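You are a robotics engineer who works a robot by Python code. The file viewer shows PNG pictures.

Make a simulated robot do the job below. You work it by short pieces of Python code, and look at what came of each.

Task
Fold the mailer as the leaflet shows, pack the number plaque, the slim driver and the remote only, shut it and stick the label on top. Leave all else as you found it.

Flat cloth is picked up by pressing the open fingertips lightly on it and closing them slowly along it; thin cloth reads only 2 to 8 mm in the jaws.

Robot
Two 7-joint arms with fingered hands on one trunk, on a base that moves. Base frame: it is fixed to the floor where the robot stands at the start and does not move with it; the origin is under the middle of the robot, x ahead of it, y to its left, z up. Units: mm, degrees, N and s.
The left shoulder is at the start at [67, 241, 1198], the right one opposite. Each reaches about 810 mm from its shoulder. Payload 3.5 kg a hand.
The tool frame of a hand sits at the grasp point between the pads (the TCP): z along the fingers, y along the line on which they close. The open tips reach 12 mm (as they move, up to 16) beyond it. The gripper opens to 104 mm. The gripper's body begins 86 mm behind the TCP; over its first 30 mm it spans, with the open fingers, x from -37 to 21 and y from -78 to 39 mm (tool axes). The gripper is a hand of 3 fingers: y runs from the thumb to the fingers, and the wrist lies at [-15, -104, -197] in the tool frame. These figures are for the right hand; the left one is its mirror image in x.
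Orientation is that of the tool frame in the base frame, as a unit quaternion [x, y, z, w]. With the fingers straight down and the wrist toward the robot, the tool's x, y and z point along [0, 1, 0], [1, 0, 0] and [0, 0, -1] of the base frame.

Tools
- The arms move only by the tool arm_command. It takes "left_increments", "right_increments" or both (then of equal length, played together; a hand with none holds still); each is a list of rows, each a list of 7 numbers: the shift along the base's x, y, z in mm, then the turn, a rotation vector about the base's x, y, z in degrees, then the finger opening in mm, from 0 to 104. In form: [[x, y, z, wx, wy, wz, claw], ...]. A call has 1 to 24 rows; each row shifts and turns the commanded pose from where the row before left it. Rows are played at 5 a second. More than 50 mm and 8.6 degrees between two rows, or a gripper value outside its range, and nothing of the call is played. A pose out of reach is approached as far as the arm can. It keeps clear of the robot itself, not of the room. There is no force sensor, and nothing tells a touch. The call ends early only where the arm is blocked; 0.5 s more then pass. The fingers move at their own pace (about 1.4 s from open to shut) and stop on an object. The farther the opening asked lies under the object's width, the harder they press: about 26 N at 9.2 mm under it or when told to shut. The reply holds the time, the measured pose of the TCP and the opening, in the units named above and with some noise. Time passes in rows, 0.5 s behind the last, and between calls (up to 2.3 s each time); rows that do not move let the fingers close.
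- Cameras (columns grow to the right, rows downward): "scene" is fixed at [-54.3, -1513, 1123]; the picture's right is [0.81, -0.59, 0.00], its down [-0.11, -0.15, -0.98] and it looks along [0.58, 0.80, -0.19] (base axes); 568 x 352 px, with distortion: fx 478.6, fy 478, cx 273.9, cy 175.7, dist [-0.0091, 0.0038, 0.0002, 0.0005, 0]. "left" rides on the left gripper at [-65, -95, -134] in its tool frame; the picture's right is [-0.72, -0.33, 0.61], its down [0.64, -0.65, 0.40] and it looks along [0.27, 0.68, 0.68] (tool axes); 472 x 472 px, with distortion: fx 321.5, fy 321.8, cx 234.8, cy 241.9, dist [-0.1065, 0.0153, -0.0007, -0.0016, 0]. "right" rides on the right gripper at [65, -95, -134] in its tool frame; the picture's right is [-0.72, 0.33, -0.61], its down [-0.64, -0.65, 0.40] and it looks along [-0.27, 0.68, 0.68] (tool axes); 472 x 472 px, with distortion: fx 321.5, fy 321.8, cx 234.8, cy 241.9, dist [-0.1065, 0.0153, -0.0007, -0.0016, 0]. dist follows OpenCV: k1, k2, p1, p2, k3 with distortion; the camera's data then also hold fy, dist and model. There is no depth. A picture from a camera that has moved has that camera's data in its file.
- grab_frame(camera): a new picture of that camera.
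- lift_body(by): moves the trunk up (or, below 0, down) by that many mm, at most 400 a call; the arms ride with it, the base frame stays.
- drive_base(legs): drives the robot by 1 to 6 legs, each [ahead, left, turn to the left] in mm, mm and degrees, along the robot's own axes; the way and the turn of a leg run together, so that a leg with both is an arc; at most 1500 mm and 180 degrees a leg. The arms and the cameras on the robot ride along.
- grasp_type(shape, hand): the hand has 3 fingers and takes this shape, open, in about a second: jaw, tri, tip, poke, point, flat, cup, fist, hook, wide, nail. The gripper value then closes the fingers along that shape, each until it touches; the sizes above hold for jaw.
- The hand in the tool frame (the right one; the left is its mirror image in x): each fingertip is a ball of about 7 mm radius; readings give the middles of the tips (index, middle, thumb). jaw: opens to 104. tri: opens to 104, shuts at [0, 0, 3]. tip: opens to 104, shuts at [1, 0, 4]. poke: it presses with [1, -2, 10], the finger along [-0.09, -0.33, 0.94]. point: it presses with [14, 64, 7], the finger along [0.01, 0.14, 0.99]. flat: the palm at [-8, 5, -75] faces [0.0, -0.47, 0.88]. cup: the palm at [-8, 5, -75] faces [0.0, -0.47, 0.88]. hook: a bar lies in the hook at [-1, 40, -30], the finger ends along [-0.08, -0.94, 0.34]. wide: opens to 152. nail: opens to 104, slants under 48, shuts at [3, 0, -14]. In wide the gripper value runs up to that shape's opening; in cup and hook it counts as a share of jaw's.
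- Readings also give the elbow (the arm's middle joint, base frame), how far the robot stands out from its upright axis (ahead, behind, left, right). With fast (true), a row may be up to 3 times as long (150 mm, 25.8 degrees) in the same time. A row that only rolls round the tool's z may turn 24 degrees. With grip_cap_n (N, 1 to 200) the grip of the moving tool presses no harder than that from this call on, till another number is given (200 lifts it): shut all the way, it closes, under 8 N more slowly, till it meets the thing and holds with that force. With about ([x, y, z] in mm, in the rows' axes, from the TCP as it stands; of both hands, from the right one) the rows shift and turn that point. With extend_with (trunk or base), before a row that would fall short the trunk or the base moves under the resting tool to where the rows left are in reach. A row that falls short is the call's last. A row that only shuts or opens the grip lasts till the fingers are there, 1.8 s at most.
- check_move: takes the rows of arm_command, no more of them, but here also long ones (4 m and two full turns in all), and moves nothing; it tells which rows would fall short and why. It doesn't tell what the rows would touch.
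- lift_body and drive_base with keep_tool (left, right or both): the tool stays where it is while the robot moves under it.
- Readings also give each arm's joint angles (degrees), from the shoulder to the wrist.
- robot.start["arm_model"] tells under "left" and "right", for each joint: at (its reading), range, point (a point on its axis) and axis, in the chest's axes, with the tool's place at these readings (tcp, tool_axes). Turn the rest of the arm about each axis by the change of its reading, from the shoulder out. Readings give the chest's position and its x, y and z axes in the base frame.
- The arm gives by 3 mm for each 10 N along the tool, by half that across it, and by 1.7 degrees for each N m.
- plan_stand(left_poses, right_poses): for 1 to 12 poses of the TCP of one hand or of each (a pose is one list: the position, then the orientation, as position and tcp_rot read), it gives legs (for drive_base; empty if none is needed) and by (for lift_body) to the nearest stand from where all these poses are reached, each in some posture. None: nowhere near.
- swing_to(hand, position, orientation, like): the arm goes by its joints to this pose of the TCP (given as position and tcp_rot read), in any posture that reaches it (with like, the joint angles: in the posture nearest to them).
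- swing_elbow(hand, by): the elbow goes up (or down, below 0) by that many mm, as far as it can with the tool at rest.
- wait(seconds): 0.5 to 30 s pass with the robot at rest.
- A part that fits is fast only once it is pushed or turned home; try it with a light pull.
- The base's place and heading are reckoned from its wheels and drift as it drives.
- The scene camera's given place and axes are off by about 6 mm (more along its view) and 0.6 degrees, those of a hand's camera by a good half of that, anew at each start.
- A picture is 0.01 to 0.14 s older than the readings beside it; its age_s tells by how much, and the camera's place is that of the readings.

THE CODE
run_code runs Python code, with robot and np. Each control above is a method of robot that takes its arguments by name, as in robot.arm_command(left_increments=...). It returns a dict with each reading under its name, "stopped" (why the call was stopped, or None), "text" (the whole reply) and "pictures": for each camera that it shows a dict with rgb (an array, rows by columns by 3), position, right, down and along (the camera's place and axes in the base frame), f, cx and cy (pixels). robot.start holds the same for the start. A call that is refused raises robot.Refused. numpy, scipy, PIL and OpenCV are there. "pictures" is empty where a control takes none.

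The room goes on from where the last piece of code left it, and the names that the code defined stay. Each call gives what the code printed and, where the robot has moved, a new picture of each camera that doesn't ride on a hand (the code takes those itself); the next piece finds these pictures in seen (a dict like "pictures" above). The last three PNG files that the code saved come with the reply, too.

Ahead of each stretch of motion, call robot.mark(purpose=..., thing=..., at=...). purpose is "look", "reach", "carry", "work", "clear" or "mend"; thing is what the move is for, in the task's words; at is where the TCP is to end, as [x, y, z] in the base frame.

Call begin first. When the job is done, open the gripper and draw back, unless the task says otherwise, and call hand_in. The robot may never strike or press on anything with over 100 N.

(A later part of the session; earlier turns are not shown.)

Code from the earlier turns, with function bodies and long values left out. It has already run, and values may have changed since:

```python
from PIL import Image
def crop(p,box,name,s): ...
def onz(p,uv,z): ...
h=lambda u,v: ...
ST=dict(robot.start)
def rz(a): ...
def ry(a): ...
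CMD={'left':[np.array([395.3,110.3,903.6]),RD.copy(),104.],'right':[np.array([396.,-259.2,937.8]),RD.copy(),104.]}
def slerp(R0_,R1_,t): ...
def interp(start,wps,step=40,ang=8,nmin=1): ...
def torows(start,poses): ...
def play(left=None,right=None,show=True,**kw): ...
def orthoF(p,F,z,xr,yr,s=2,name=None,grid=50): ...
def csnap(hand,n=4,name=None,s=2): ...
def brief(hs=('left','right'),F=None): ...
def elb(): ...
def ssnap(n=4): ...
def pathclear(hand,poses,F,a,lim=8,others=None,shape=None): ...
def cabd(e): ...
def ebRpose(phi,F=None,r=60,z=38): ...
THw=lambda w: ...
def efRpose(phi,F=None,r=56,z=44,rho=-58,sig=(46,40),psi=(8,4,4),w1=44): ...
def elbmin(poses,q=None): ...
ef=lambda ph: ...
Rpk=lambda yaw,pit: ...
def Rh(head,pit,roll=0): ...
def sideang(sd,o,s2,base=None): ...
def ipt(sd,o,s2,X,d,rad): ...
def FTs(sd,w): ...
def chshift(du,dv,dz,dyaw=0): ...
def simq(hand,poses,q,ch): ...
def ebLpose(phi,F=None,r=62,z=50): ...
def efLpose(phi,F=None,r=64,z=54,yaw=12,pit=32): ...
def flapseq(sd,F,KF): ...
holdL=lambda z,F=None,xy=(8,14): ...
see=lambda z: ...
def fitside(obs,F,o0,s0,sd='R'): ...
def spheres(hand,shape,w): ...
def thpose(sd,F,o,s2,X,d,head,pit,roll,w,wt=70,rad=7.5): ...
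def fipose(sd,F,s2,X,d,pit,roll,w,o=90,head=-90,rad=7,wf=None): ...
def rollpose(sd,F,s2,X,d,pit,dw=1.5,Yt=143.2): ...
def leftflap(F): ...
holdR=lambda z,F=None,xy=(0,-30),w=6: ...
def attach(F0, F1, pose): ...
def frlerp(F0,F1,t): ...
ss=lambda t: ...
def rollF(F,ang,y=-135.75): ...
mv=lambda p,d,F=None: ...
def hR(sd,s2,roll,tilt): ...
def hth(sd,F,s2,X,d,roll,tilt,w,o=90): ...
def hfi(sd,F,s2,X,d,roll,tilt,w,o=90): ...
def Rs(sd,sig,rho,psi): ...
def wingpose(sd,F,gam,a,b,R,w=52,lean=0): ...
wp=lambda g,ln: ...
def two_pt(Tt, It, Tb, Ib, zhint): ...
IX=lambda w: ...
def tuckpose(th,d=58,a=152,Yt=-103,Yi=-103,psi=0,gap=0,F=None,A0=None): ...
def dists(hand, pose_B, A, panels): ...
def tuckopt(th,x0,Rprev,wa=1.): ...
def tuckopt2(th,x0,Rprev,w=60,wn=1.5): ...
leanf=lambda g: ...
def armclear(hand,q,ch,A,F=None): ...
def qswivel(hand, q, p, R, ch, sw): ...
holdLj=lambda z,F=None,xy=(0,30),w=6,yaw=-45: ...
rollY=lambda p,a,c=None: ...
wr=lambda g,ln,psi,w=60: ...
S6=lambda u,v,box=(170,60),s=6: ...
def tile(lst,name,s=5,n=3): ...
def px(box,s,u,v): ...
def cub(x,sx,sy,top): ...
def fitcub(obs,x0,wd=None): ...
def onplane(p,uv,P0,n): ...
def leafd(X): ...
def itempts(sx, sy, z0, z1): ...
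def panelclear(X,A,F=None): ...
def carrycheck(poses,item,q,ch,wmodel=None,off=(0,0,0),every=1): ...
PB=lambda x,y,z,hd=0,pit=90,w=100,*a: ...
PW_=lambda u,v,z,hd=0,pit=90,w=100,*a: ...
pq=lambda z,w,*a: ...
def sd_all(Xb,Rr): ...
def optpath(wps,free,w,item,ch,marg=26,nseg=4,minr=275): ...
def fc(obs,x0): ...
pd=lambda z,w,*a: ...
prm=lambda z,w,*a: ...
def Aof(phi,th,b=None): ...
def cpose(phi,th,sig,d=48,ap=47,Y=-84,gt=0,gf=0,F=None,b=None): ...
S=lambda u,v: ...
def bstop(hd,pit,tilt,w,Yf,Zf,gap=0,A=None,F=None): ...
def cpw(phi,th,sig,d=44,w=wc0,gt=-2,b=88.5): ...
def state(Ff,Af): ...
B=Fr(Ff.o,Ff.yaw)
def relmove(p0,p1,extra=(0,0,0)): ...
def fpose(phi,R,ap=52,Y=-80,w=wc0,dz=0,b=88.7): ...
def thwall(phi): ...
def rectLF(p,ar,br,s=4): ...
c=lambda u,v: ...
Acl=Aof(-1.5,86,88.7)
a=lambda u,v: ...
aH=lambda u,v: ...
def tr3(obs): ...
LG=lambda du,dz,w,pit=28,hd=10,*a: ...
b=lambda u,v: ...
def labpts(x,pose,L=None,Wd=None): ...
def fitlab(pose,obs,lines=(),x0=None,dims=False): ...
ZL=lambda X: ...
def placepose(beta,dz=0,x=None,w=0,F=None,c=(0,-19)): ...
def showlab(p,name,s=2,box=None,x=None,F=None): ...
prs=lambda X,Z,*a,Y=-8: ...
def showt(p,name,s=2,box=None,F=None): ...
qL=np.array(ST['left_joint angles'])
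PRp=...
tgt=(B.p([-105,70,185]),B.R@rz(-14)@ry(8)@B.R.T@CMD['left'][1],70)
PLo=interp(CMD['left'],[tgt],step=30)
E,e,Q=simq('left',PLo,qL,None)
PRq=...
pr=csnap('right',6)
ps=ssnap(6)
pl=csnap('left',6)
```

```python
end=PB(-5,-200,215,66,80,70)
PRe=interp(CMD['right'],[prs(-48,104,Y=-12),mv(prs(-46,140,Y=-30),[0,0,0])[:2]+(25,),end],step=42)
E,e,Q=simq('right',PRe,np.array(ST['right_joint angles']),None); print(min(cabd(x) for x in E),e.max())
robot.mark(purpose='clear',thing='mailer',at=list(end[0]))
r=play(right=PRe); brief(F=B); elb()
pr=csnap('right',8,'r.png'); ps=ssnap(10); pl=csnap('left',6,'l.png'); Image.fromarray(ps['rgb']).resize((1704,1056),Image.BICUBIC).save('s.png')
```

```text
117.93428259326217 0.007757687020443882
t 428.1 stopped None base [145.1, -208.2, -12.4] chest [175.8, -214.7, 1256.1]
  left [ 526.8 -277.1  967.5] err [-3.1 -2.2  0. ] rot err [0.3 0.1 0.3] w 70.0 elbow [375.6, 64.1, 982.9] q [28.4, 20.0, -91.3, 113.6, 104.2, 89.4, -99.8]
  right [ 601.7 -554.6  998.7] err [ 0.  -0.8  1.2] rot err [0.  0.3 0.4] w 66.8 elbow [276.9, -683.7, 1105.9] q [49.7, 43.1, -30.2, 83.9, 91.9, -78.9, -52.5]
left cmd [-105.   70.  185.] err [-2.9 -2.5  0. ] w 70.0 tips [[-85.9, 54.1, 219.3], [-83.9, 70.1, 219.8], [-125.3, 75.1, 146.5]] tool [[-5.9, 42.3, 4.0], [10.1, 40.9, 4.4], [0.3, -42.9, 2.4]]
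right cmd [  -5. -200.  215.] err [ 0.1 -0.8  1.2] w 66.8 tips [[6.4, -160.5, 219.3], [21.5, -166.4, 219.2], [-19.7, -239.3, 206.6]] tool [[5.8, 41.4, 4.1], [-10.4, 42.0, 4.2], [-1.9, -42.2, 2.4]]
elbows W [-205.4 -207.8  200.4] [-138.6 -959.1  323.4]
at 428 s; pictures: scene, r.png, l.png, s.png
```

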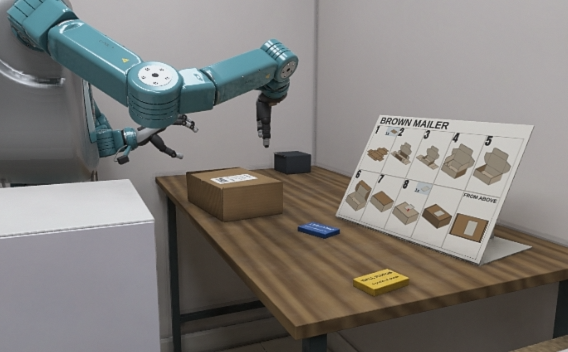

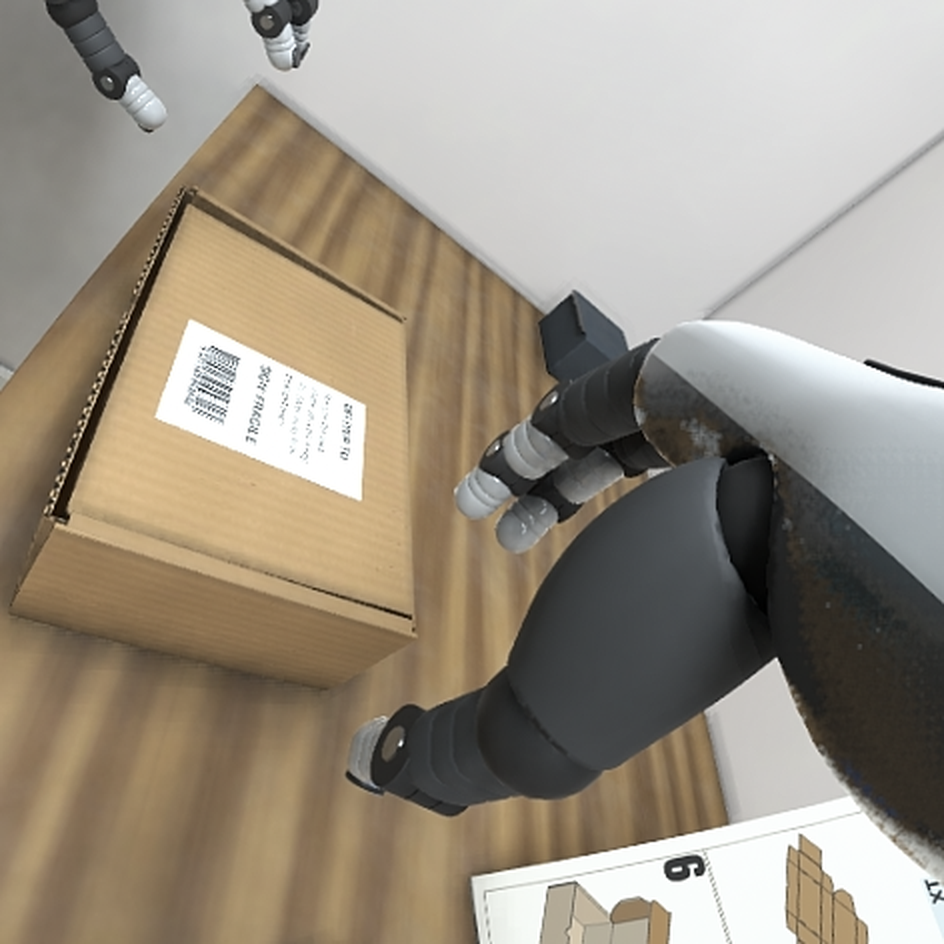

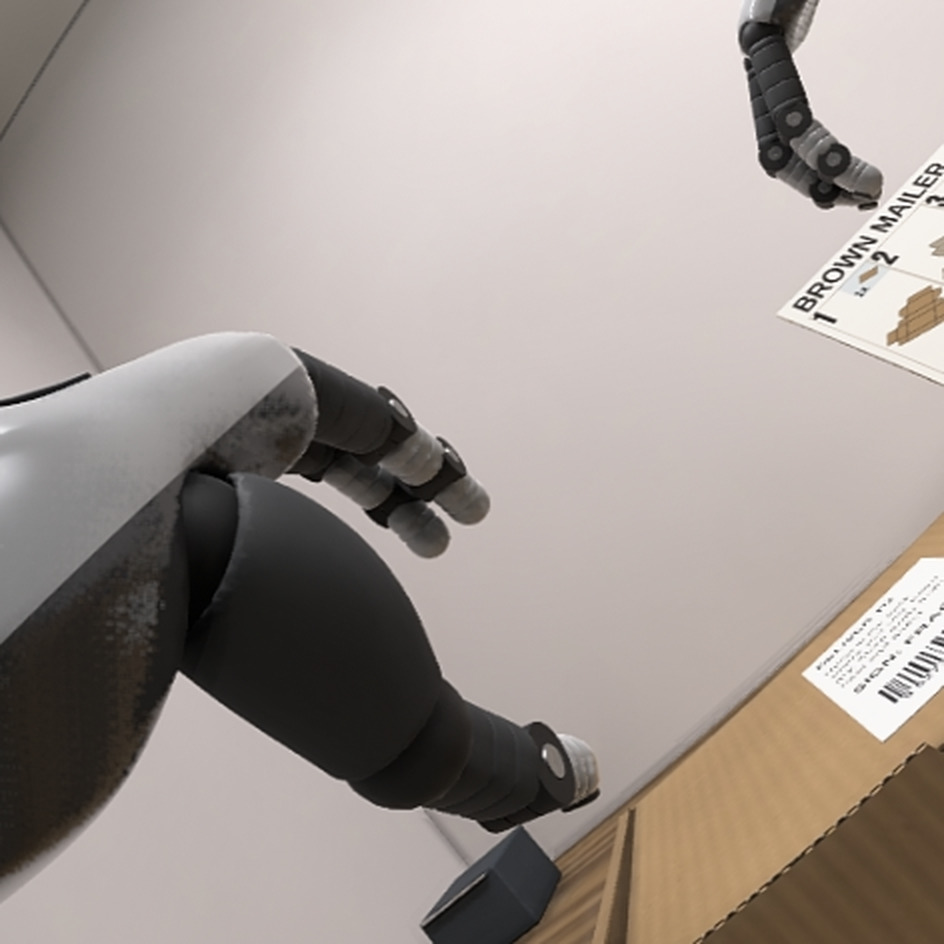

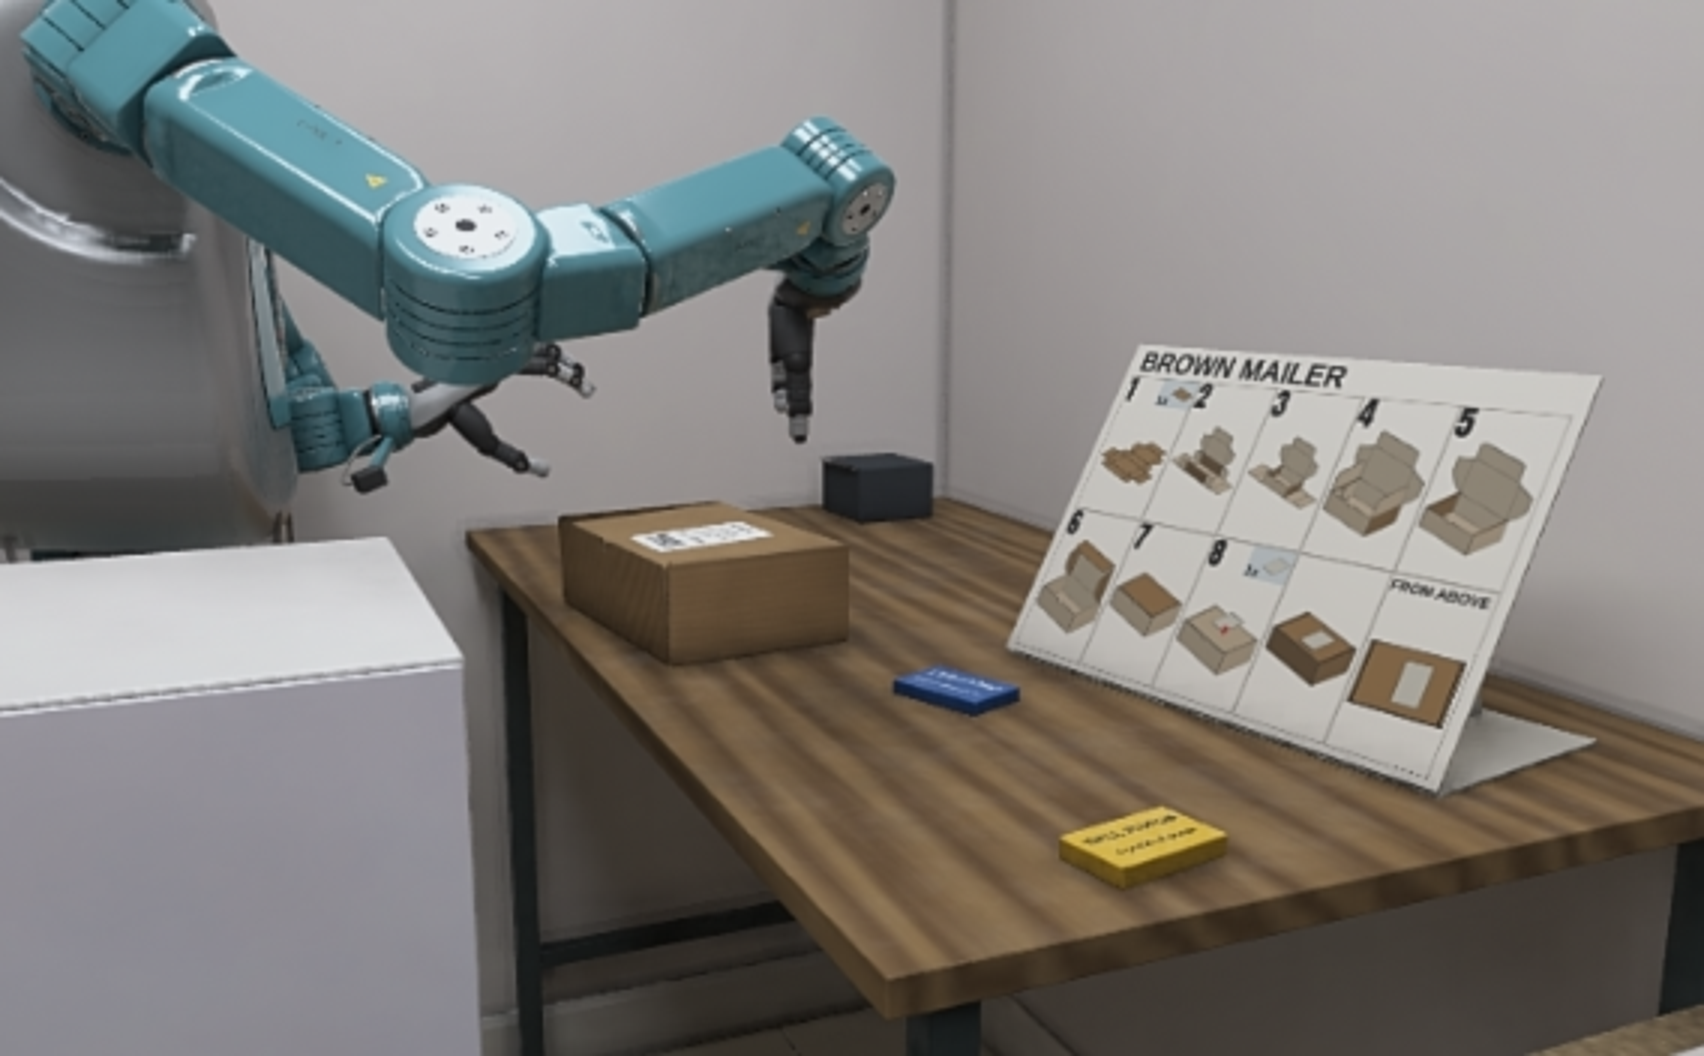

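```python
orthoF(pr,B,86,(-120,120),(-160,160),3,'a.png',50)
lab=[B.inv(onz(pr,h(*uv),782.5+z)) for uv,z in (((189,320),84),((366,404),86.5),((362,501),86.5),((155,418),84))]
box=[B.inv(onz(pr,h(*uv),782.5+90)) for uv in ((193,186),(406,315),(417,636),(55,521))]
print(np.round(lab,1),np.mean(lab,0).round(1)); print(np.round(box,1),np.mean(box,0).round(1))
d=(lab[1]+lab[2]-lab[0]-lab[3]); e=(box[1]+box[2]-box[0]-box[3]); print('label yaw to box %.1f'%np.degrees(np.arctan2(d[1],d[0])-np.arctan2(e[1],e[0])))
crop(pr,(0,80,120,320),'b.png',4)
s0=robot.start['pictures']['scene']['rgb']; both=np.vstack([s0[130:330,150:568],ps['rgb'][130:330,150:568]]); Image.fromarray(both).resize((418*3,400*3),Image.BICUBIC).save('c.png')
```

```text
[[-63.   12.6  84. ]
 [ 51.9  14.2  86.5]
 [ 50.6 -63.3  86.5]
 [-64.5 -62.9  84. ]] [ -6.3 -24.8  85.2]
[[ -87.6  127.7   90. ]
 [  84.2  128.9   90. ]
 [  83.  -138.2   90. ]
 [ -89.7 -135.9   90. ]] [-2.5 -4.4 90. ]
label yaw to box 0.5
at 428 s; pictures: a.png, b.png, c.png
```

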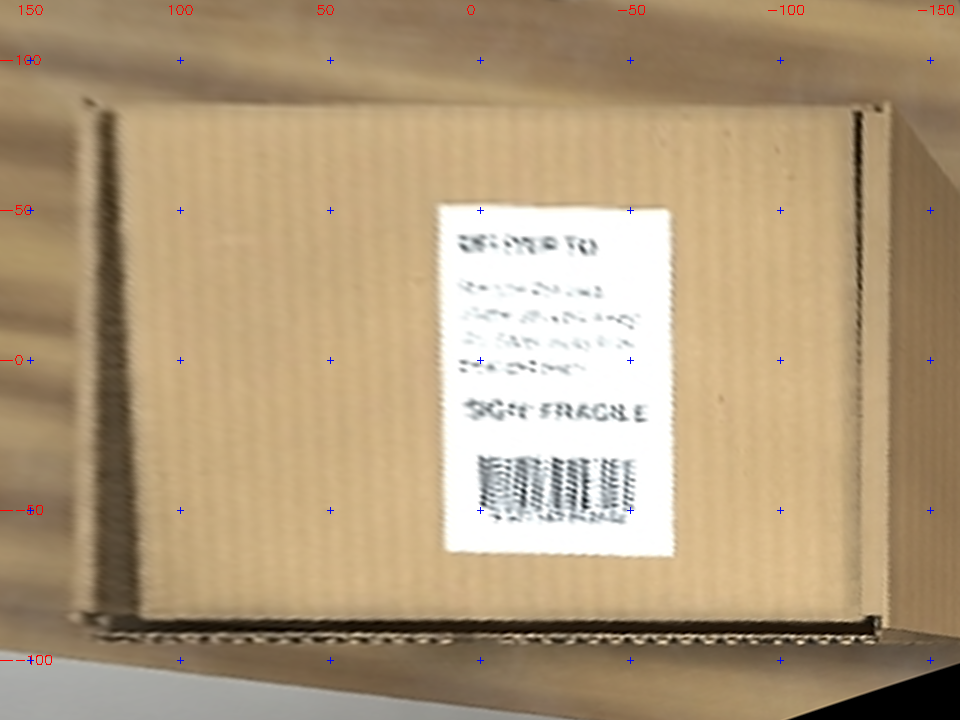

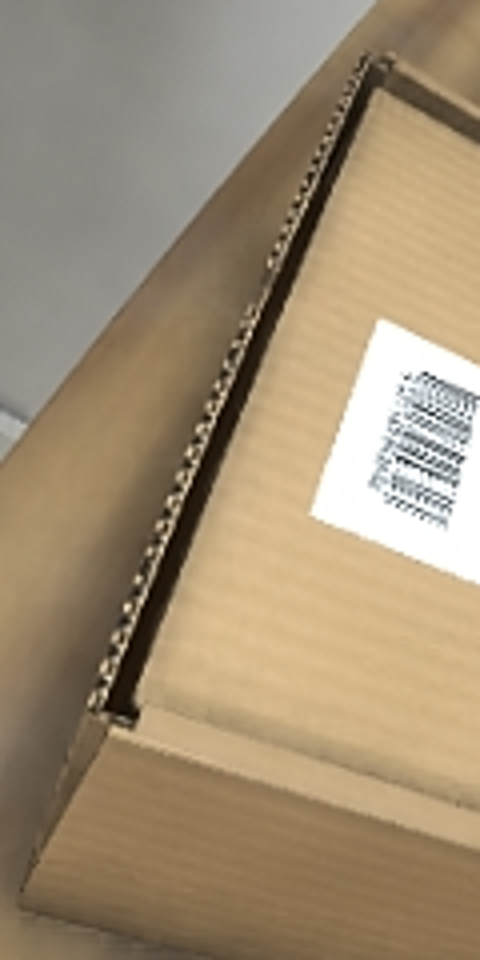

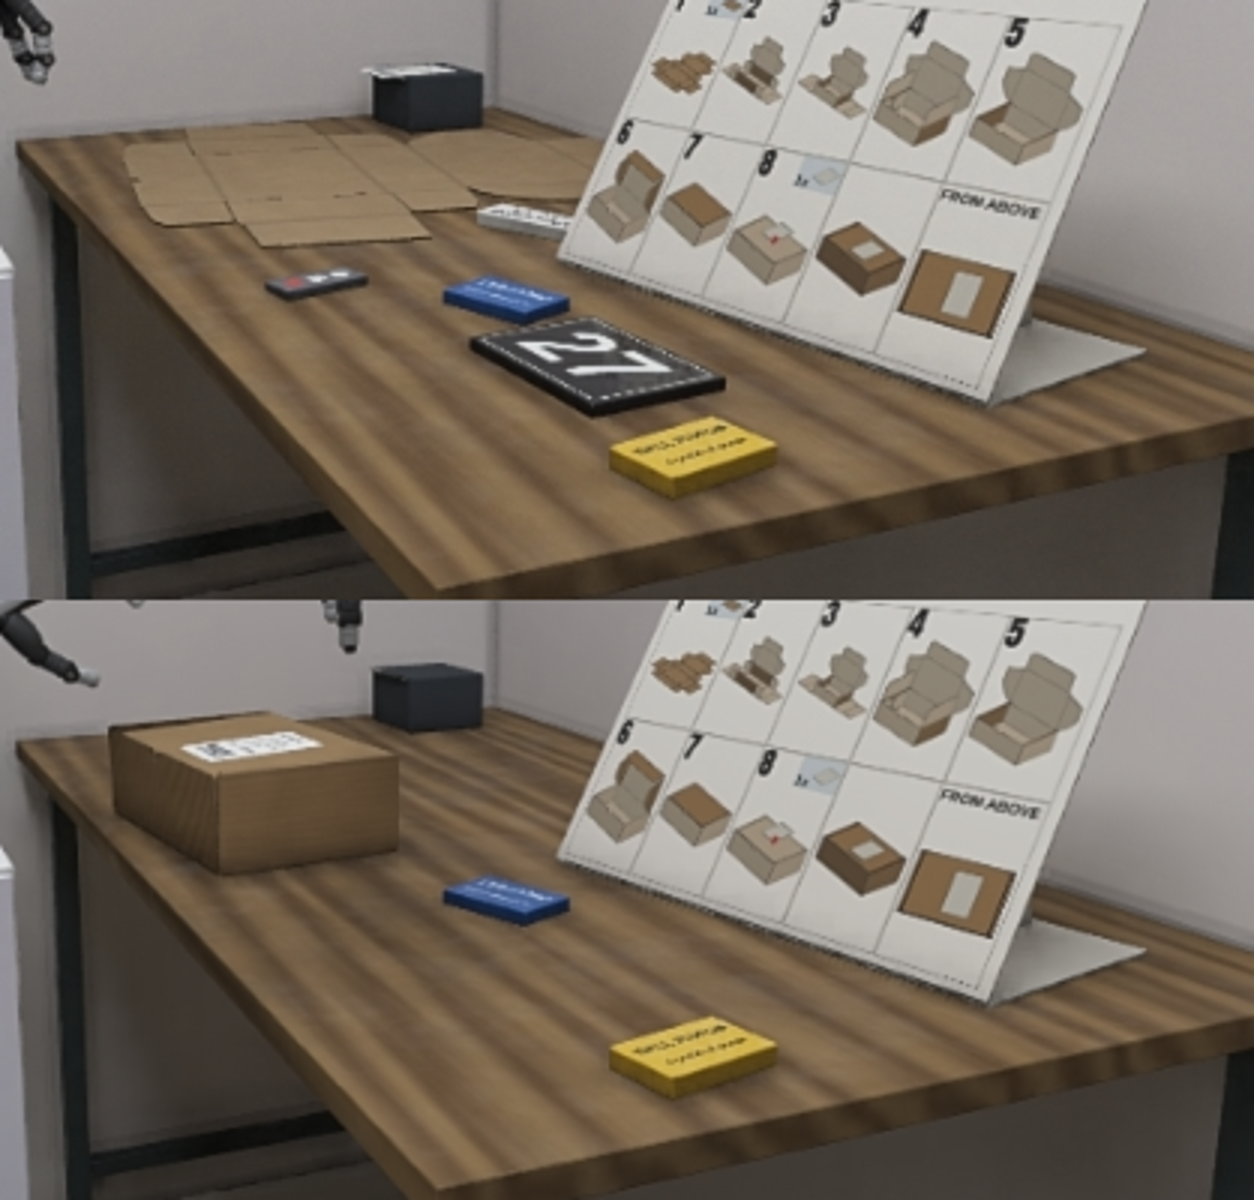

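Request:
hand_in()

```text
Handed in.
```

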